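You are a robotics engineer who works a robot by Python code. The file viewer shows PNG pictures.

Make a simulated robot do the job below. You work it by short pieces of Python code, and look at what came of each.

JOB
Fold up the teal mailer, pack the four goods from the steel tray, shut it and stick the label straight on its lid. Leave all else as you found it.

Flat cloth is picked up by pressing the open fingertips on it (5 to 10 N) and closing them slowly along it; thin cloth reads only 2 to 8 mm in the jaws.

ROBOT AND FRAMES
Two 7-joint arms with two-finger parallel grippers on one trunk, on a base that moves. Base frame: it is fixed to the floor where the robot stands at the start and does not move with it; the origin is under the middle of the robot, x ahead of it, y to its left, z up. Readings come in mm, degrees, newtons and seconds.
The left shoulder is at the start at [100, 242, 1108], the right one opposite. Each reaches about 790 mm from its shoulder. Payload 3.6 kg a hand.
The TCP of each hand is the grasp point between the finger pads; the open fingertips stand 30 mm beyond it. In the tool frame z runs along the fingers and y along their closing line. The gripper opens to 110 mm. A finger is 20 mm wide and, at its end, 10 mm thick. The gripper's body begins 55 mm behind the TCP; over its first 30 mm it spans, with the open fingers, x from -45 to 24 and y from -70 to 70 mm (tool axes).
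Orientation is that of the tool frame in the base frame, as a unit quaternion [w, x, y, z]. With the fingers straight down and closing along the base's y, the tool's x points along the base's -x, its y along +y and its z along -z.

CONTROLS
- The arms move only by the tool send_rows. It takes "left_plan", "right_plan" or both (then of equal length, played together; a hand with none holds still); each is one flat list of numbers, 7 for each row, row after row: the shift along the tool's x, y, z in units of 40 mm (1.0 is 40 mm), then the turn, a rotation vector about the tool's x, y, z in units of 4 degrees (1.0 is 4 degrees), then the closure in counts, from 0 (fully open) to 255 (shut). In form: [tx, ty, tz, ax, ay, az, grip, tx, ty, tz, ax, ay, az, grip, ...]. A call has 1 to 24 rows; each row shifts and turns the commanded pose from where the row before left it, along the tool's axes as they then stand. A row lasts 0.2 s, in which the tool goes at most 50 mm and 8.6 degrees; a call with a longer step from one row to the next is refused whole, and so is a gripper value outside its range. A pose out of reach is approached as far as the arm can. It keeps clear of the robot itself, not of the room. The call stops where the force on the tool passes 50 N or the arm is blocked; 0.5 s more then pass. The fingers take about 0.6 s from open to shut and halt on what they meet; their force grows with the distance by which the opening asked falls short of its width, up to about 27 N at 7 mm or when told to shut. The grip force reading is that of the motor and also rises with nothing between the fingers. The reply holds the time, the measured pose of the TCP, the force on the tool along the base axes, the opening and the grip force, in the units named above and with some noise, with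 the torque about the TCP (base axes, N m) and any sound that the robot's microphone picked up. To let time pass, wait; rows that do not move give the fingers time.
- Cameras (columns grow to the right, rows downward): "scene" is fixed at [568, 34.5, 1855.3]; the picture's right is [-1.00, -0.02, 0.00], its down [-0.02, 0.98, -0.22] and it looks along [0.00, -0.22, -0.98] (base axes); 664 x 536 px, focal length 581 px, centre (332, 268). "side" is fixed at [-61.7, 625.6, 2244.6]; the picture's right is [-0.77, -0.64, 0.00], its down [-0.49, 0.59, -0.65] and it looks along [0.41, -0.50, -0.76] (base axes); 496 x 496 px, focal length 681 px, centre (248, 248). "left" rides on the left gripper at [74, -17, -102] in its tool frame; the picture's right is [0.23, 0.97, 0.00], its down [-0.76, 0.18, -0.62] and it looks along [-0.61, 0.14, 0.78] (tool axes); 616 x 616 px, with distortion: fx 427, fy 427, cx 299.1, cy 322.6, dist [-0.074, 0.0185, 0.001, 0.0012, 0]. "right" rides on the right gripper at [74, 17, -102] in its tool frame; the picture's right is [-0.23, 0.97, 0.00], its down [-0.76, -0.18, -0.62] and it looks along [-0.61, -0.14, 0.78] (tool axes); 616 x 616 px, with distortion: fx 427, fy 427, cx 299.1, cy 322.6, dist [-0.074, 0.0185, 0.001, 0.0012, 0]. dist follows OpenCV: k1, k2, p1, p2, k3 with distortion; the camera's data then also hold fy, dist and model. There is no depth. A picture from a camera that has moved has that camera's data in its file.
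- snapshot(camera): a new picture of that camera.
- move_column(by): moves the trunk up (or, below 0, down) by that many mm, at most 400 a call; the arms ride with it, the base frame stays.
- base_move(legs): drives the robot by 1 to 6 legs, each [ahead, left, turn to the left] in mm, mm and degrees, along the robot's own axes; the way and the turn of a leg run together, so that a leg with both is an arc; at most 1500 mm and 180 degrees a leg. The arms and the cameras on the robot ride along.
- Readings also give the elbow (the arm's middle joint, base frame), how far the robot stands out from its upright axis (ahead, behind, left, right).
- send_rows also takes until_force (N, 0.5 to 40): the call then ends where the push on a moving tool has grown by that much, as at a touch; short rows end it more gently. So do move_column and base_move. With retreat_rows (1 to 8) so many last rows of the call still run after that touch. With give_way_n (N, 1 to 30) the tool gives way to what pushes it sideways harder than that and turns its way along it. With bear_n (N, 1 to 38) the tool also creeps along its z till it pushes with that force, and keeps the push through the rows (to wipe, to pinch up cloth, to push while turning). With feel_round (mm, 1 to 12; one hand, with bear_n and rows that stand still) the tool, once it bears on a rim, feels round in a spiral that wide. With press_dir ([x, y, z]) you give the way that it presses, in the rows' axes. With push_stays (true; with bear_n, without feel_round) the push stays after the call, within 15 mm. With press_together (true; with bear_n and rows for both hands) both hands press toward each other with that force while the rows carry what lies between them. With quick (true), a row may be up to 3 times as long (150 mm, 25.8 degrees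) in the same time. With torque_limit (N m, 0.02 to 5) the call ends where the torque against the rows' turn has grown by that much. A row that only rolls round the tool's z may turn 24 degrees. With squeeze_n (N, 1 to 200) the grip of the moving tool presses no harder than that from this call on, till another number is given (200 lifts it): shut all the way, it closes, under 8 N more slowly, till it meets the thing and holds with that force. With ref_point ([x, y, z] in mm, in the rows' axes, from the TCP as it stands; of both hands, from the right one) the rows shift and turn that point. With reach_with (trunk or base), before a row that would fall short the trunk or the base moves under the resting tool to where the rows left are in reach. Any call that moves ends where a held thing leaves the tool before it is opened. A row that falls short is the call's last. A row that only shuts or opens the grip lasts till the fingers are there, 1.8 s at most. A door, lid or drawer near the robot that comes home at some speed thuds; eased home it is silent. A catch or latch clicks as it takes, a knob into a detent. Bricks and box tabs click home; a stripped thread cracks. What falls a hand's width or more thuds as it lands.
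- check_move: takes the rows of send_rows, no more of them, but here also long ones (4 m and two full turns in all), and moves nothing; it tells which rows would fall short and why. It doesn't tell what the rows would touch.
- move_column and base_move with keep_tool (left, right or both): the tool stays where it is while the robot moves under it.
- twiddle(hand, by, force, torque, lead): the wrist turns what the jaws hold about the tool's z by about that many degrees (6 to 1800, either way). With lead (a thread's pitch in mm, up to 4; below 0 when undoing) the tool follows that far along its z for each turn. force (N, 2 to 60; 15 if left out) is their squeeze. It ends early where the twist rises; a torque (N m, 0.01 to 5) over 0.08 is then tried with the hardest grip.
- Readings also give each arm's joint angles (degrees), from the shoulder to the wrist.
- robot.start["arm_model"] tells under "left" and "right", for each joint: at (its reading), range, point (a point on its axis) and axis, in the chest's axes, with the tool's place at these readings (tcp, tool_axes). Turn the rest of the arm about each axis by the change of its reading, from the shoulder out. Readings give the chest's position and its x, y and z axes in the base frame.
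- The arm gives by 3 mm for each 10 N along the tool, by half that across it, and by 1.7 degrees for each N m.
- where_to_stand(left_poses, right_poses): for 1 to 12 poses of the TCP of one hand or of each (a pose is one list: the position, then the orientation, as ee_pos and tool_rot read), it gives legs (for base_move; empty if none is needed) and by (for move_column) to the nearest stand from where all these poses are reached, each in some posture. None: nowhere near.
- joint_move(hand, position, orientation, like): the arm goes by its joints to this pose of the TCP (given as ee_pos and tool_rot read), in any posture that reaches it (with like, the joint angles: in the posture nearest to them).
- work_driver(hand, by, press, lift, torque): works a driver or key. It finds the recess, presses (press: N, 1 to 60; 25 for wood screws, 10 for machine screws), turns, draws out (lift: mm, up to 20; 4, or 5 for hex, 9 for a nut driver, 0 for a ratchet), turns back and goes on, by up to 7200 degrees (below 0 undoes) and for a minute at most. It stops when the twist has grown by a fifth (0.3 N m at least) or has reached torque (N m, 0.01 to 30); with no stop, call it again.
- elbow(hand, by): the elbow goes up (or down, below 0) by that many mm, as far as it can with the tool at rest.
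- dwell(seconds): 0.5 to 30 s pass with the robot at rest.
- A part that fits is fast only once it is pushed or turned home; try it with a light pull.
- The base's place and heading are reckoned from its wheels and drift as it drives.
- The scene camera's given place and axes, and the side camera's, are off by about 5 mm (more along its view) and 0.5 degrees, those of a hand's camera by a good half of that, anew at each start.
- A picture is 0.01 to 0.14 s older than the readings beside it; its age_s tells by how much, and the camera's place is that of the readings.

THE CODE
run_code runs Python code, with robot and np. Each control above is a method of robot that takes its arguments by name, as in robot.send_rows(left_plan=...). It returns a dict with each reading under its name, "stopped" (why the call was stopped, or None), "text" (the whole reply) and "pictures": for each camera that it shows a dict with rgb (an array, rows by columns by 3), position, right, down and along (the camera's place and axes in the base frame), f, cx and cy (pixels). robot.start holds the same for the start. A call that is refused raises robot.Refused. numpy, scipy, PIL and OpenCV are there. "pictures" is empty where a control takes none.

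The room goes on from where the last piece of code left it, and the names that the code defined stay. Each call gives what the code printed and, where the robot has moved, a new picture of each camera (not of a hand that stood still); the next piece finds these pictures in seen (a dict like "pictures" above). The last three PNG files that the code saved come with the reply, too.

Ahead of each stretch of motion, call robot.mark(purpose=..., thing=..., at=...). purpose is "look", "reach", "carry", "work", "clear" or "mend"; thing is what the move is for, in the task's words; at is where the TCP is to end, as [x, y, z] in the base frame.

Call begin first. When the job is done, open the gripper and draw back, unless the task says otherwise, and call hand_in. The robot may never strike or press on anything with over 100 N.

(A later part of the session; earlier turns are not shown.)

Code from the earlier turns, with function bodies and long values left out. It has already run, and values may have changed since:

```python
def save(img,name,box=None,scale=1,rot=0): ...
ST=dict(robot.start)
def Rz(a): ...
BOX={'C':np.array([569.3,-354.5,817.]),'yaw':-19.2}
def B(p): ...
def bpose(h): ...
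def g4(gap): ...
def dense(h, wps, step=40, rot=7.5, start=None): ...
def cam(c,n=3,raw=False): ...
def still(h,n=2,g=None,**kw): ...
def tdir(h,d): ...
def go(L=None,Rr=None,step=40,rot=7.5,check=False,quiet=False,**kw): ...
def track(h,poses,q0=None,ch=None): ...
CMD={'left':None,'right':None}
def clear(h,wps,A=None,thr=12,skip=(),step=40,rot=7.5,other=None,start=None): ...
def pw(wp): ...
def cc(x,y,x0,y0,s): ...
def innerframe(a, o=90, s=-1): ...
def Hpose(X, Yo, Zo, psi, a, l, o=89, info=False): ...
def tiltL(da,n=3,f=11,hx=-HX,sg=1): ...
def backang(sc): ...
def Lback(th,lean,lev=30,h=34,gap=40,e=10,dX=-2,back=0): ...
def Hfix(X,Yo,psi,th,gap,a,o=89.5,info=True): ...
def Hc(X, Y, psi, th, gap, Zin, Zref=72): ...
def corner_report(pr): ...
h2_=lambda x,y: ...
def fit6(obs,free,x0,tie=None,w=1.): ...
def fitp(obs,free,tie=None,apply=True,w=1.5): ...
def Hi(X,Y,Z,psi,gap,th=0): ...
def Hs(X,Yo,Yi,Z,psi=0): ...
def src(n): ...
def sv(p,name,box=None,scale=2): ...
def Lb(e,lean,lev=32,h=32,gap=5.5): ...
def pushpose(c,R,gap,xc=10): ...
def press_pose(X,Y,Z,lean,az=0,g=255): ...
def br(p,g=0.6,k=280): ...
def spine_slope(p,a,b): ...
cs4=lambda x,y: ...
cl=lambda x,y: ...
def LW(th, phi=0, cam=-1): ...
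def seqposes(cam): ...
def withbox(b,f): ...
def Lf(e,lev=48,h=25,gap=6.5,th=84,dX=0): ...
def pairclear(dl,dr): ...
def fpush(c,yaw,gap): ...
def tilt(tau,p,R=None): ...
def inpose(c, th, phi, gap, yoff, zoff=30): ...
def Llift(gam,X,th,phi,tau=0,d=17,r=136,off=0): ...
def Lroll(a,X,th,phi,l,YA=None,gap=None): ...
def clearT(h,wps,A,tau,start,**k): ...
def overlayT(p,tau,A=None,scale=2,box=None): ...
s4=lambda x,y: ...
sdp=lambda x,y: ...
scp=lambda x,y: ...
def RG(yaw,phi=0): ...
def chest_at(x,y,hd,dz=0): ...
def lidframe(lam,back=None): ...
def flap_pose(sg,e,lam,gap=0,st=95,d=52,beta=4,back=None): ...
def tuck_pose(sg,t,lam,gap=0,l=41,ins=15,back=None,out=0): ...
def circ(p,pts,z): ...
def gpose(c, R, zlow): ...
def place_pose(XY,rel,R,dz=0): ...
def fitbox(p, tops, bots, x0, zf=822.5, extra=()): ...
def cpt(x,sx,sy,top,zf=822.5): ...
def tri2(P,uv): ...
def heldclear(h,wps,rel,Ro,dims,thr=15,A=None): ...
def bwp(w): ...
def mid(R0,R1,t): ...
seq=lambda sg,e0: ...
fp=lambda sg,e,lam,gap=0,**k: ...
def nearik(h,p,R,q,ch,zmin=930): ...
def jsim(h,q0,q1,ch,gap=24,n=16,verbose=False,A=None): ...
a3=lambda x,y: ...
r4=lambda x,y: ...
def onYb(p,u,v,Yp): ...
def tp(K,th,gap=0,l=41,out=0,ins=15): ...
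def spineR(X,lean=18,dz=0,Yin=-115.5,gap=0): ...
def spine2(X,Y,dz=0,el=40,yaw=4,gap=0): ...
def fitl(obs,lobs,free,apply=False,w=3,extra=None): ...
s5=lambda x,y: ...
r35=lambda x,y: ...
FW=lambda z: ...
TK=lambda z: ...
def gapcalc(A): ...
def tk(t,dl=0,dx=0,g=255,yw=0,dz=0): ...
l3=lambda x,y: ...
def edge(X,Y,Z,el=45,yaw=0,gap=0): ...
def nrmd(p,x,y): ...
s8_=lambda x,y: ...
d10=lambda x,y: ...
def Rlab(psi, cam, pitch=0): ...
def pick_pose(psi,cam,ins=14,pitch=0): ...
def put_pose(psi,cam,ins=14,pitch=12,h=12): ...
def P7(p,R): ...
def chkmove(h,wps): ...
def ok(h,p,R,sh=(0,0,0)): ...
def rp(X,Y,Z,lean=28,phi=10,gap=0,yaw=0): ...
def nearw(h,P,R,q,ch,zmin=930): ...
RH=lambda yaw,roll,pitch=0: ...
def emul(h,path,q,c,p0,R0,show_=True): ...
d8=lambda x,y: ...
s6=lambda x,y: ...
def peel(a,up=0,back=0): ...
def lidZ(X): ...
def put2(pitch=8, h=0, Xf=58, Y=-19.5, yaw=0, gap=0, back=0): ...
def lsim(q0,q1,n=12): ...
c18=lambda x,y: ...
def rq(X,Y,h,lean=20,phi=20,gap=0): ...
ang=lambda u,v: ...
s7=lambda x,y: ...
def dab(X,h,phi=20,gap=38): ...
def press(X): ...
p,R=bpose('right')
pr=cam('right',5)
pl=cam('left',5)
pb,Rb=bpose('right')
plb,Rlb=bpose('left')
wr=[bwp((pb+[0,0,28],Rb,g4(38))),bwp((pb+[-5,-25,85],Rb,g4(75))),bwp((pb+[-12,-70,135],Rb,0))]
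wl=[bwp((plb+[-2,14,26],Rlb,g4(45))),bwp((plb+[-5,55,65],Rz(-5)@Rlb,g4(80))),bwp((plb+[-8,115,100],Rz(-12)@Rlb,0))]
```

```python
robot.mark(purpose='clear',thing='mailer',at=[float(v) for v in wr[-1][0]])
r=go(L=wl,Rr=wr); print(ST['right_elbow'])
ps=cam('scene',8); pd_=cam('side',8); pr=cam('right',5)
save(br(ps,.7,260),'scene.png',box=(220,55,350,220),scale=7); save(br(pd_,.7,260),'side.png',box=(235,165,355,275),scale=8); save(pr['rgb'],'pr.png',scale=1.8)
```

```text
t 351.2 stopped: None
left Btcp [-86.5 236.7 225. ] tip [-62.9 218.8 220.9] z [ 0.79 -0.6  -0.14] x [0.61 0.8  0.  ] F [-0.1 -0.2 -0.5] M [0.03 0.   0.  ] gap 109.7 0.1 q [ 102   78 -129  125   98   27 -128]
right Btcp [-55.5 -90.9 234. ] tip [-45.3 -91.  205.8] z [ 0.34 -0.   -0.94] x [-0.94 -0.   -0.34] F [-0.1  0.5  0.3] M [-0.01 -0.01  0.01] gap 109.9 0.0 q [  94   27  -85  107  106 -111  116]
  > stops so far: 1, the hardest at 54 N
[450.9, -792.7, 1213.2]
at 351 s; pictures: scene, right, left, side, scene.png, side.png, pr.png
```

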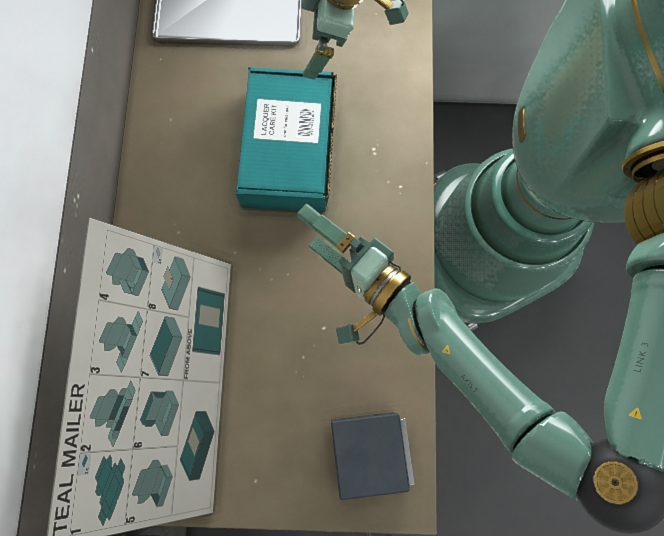

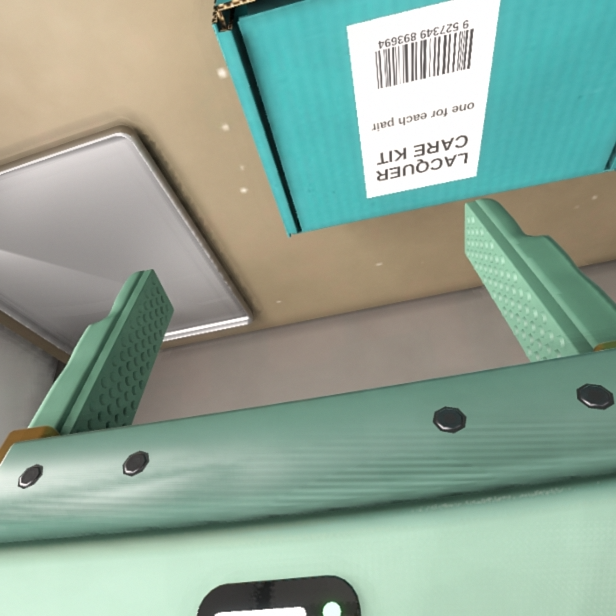

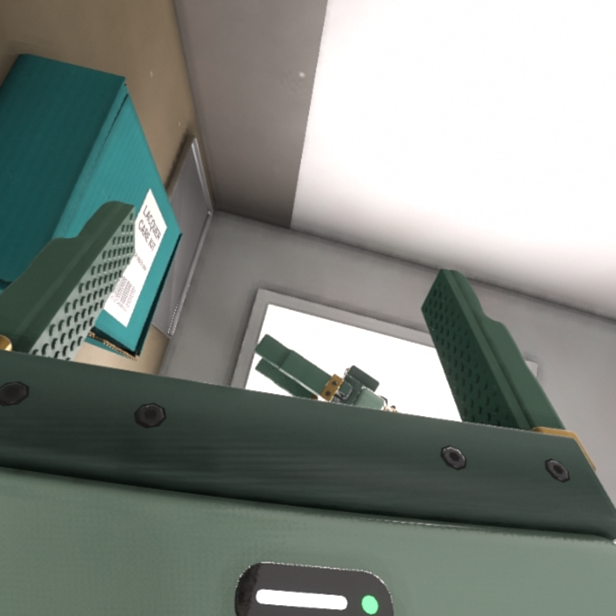

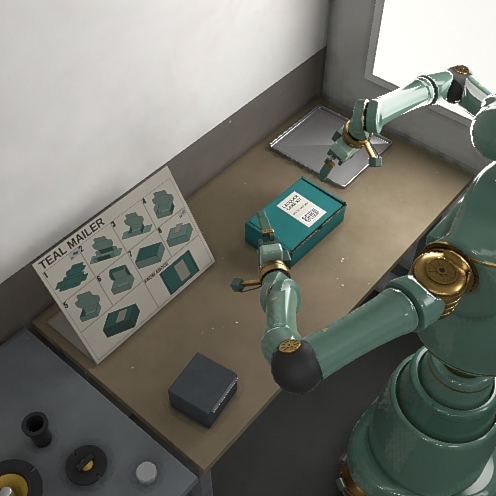

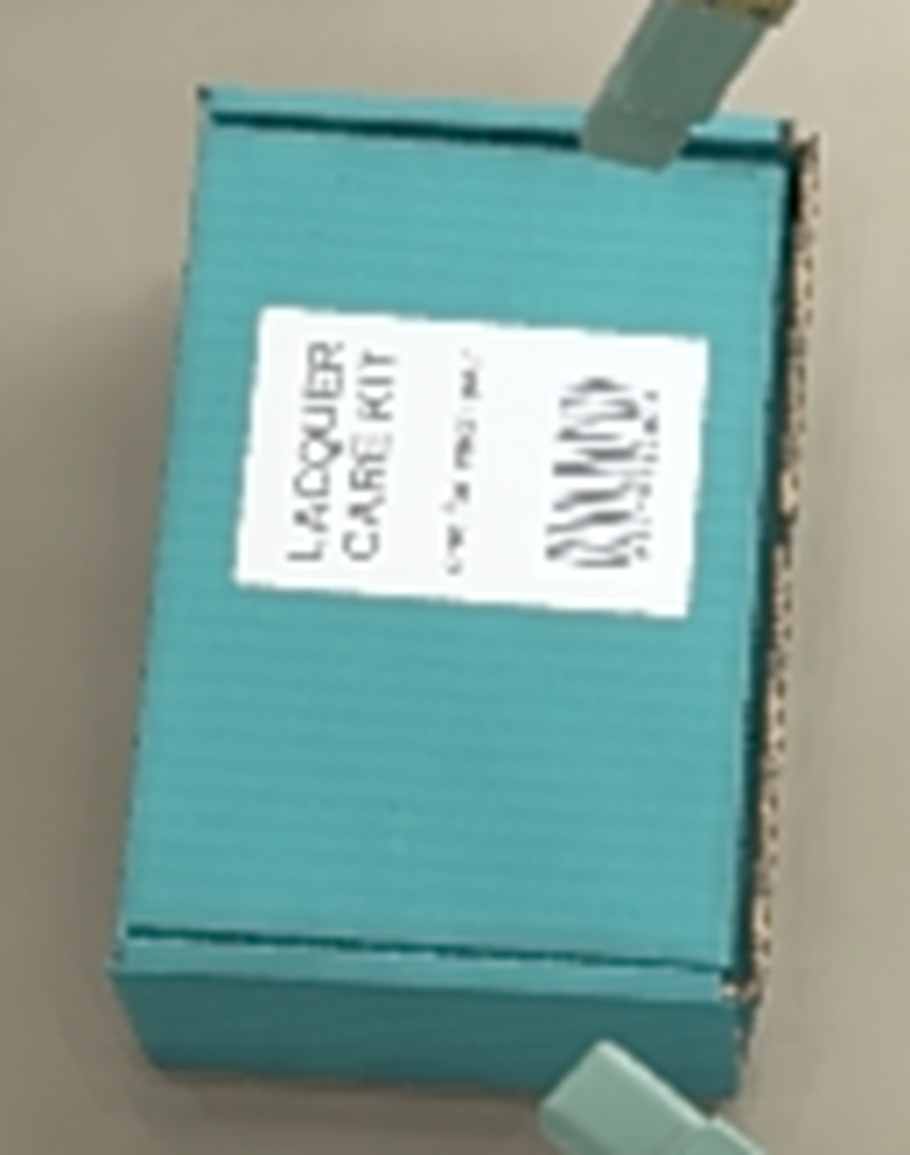

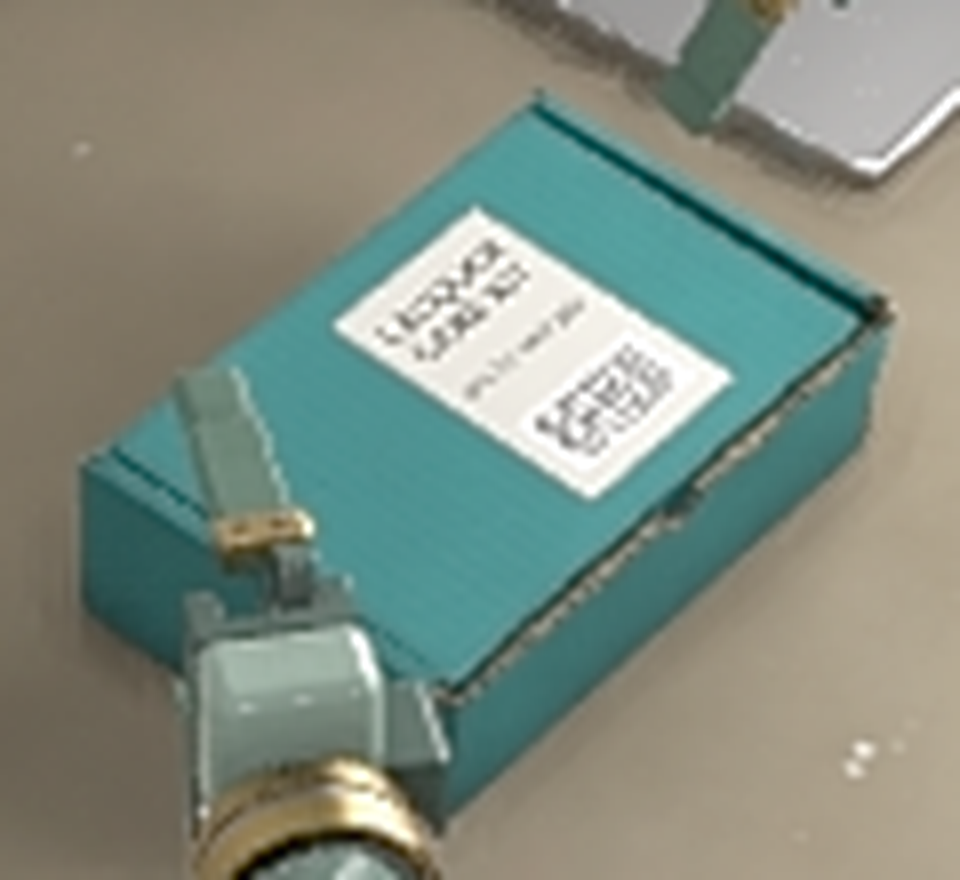

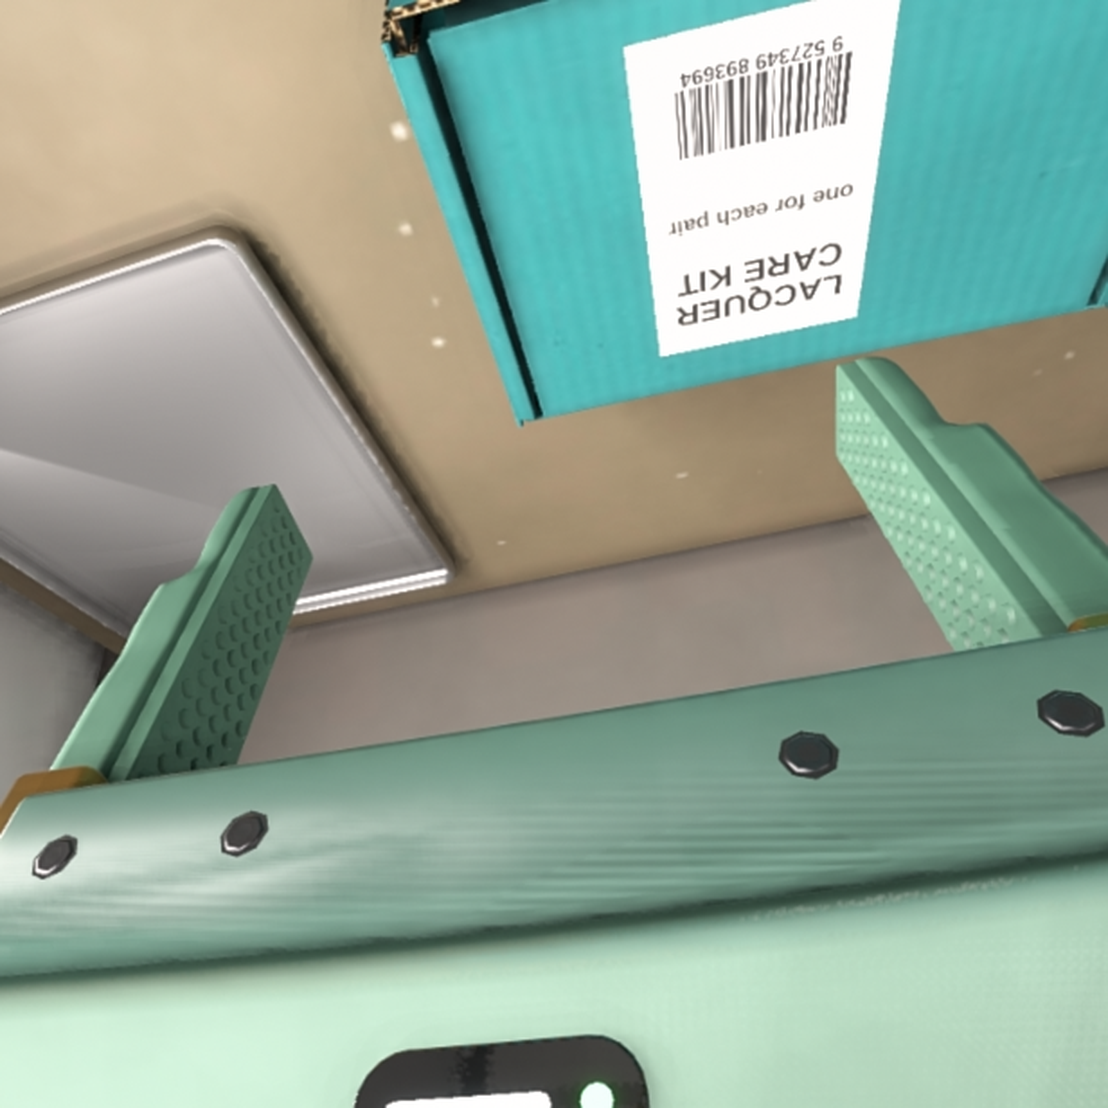

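```python
from PIL import Image
for c in ["scene","side","right"]:
    r = robot.snapshot(camera=c)
    im = Image.fromarray(r["pictures"][c]["rgb"])
    im = im.resize((im.width*2, im.height*2), Image.LANCZOS)
    im.save(f"final_{c}.png")
print(r["text"])
```

```text
taken
at 351 s; pictures: final_scene.png, final_side.png, final_right.png
```

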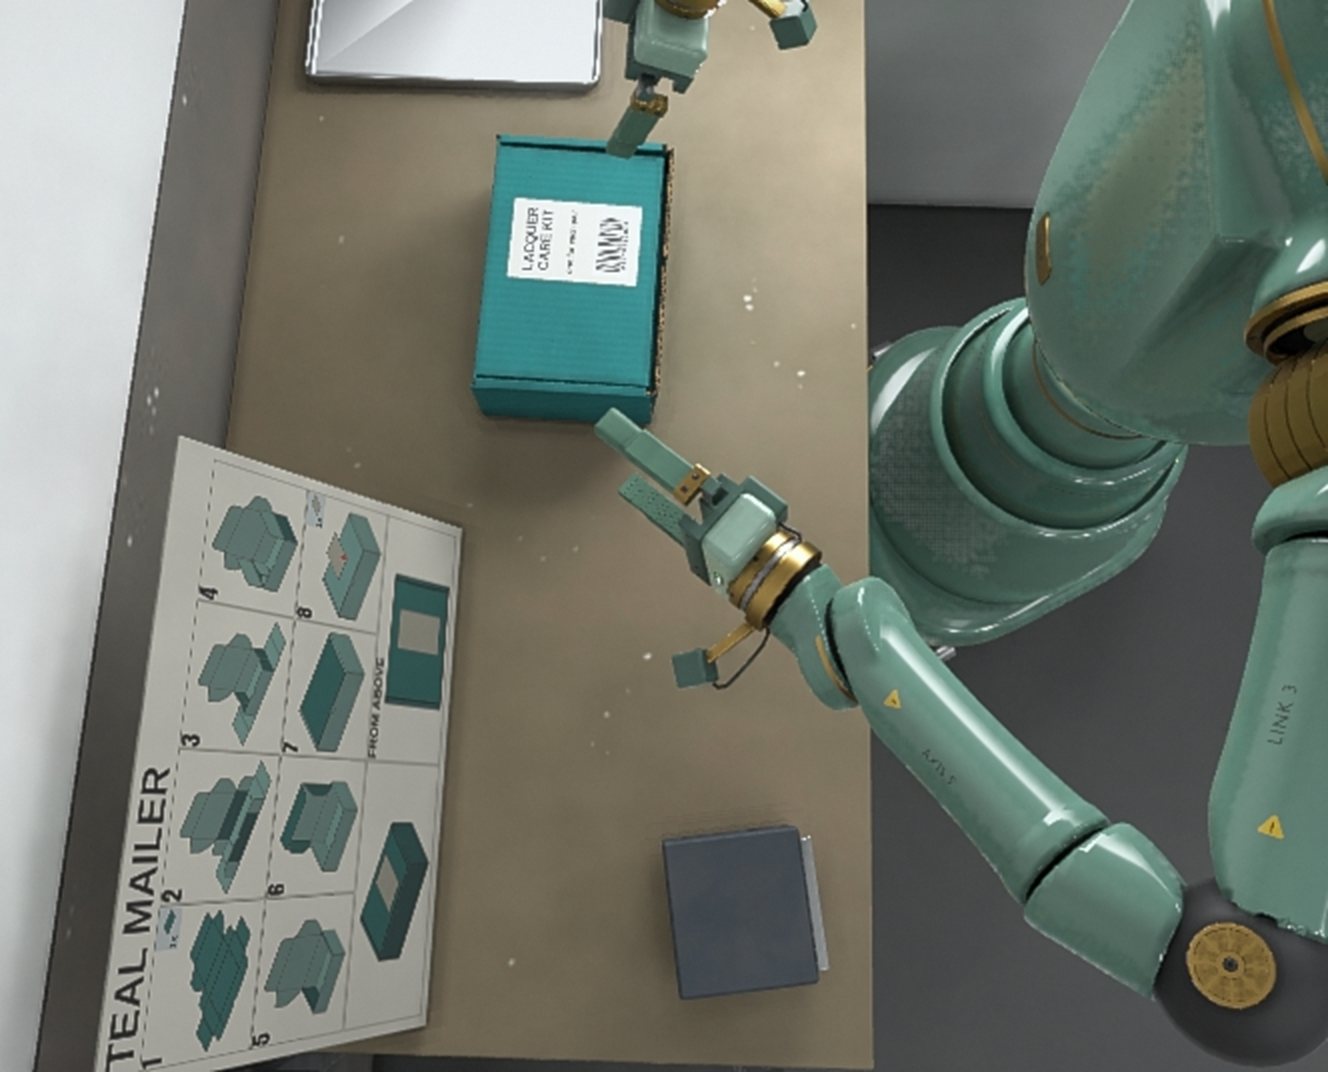

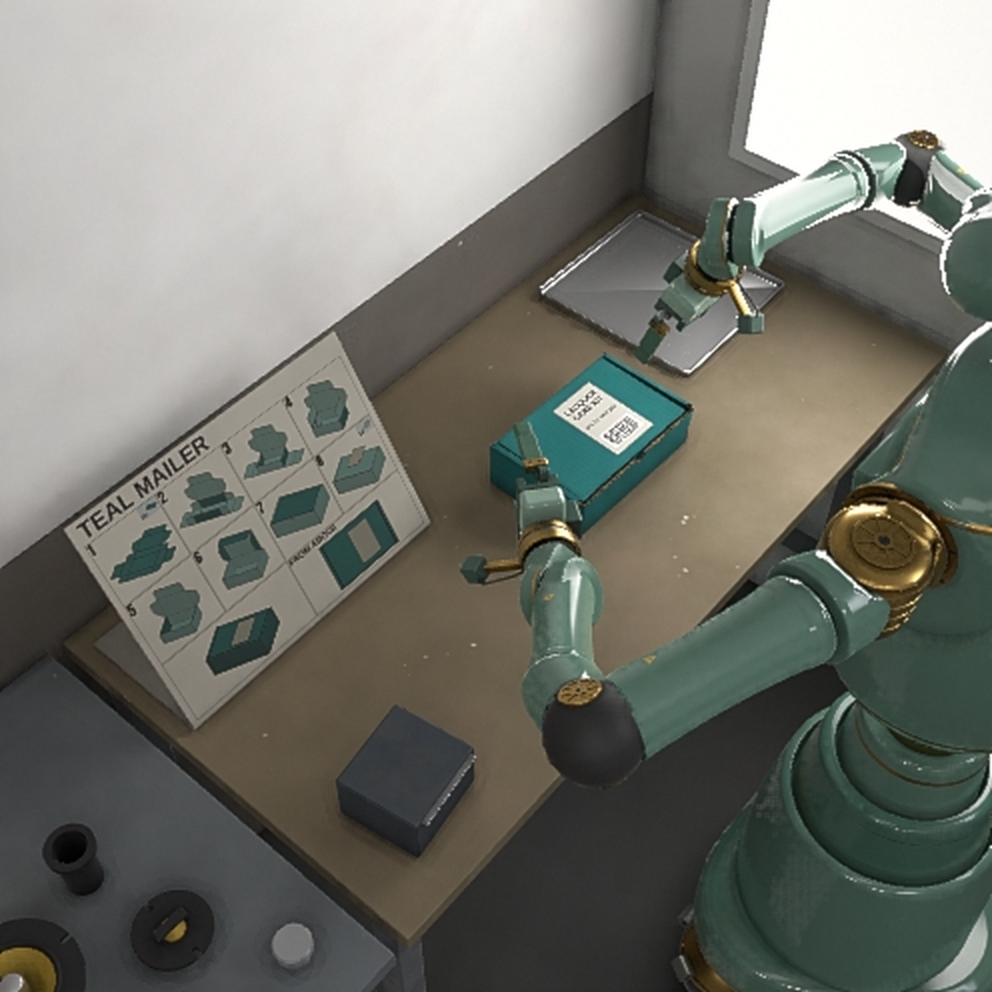

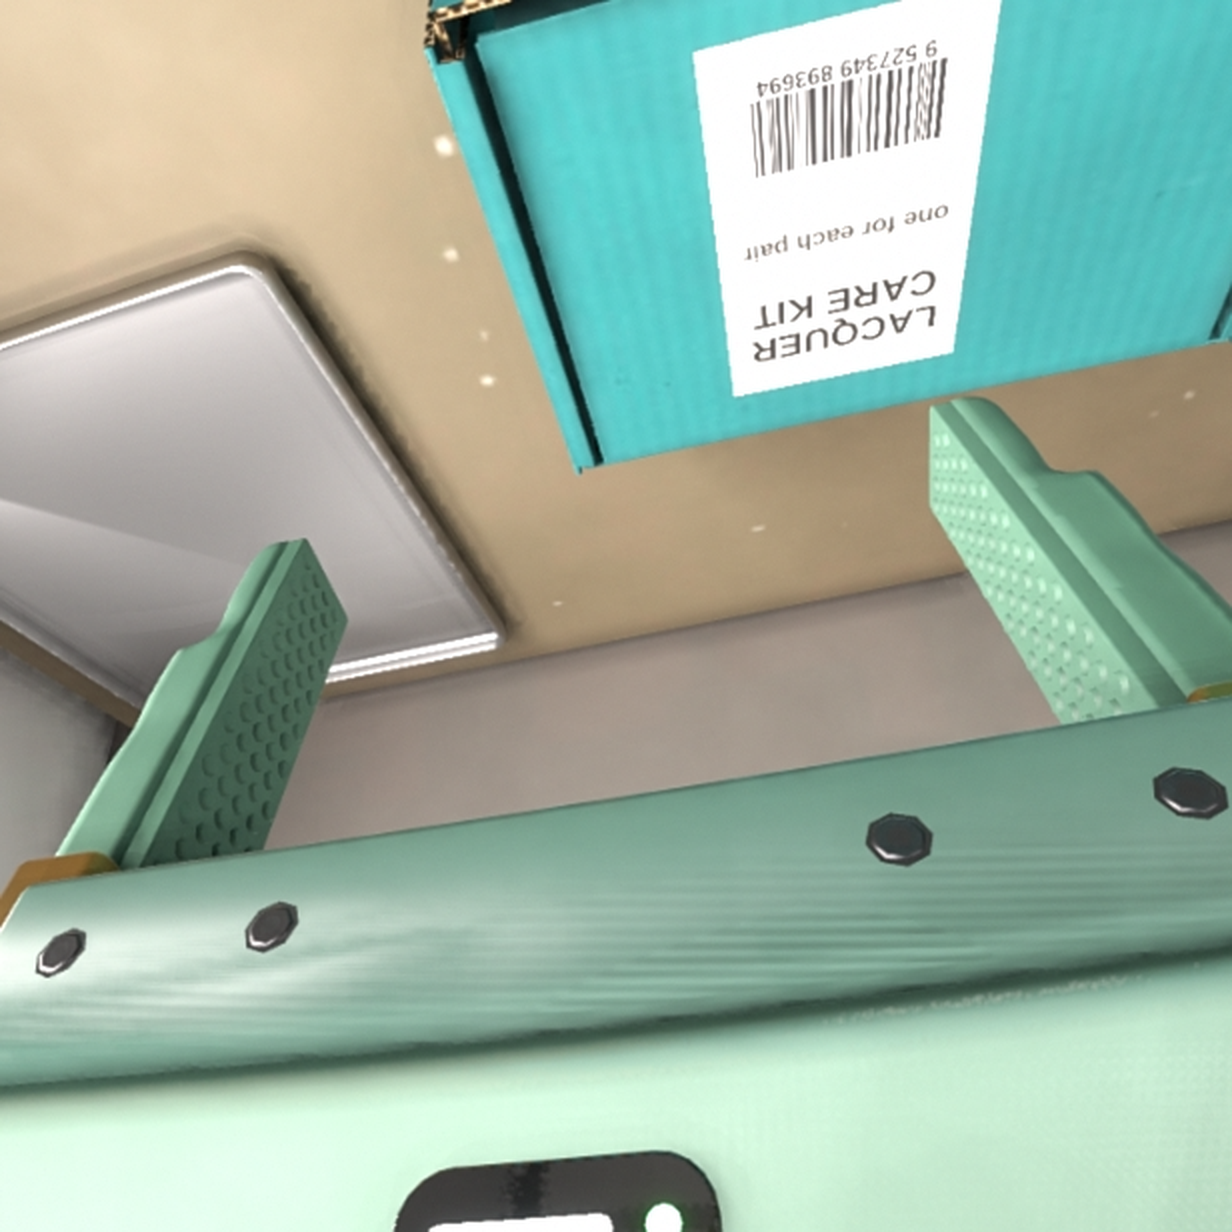

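Request:
hand_in()

```text
Handed in.
```

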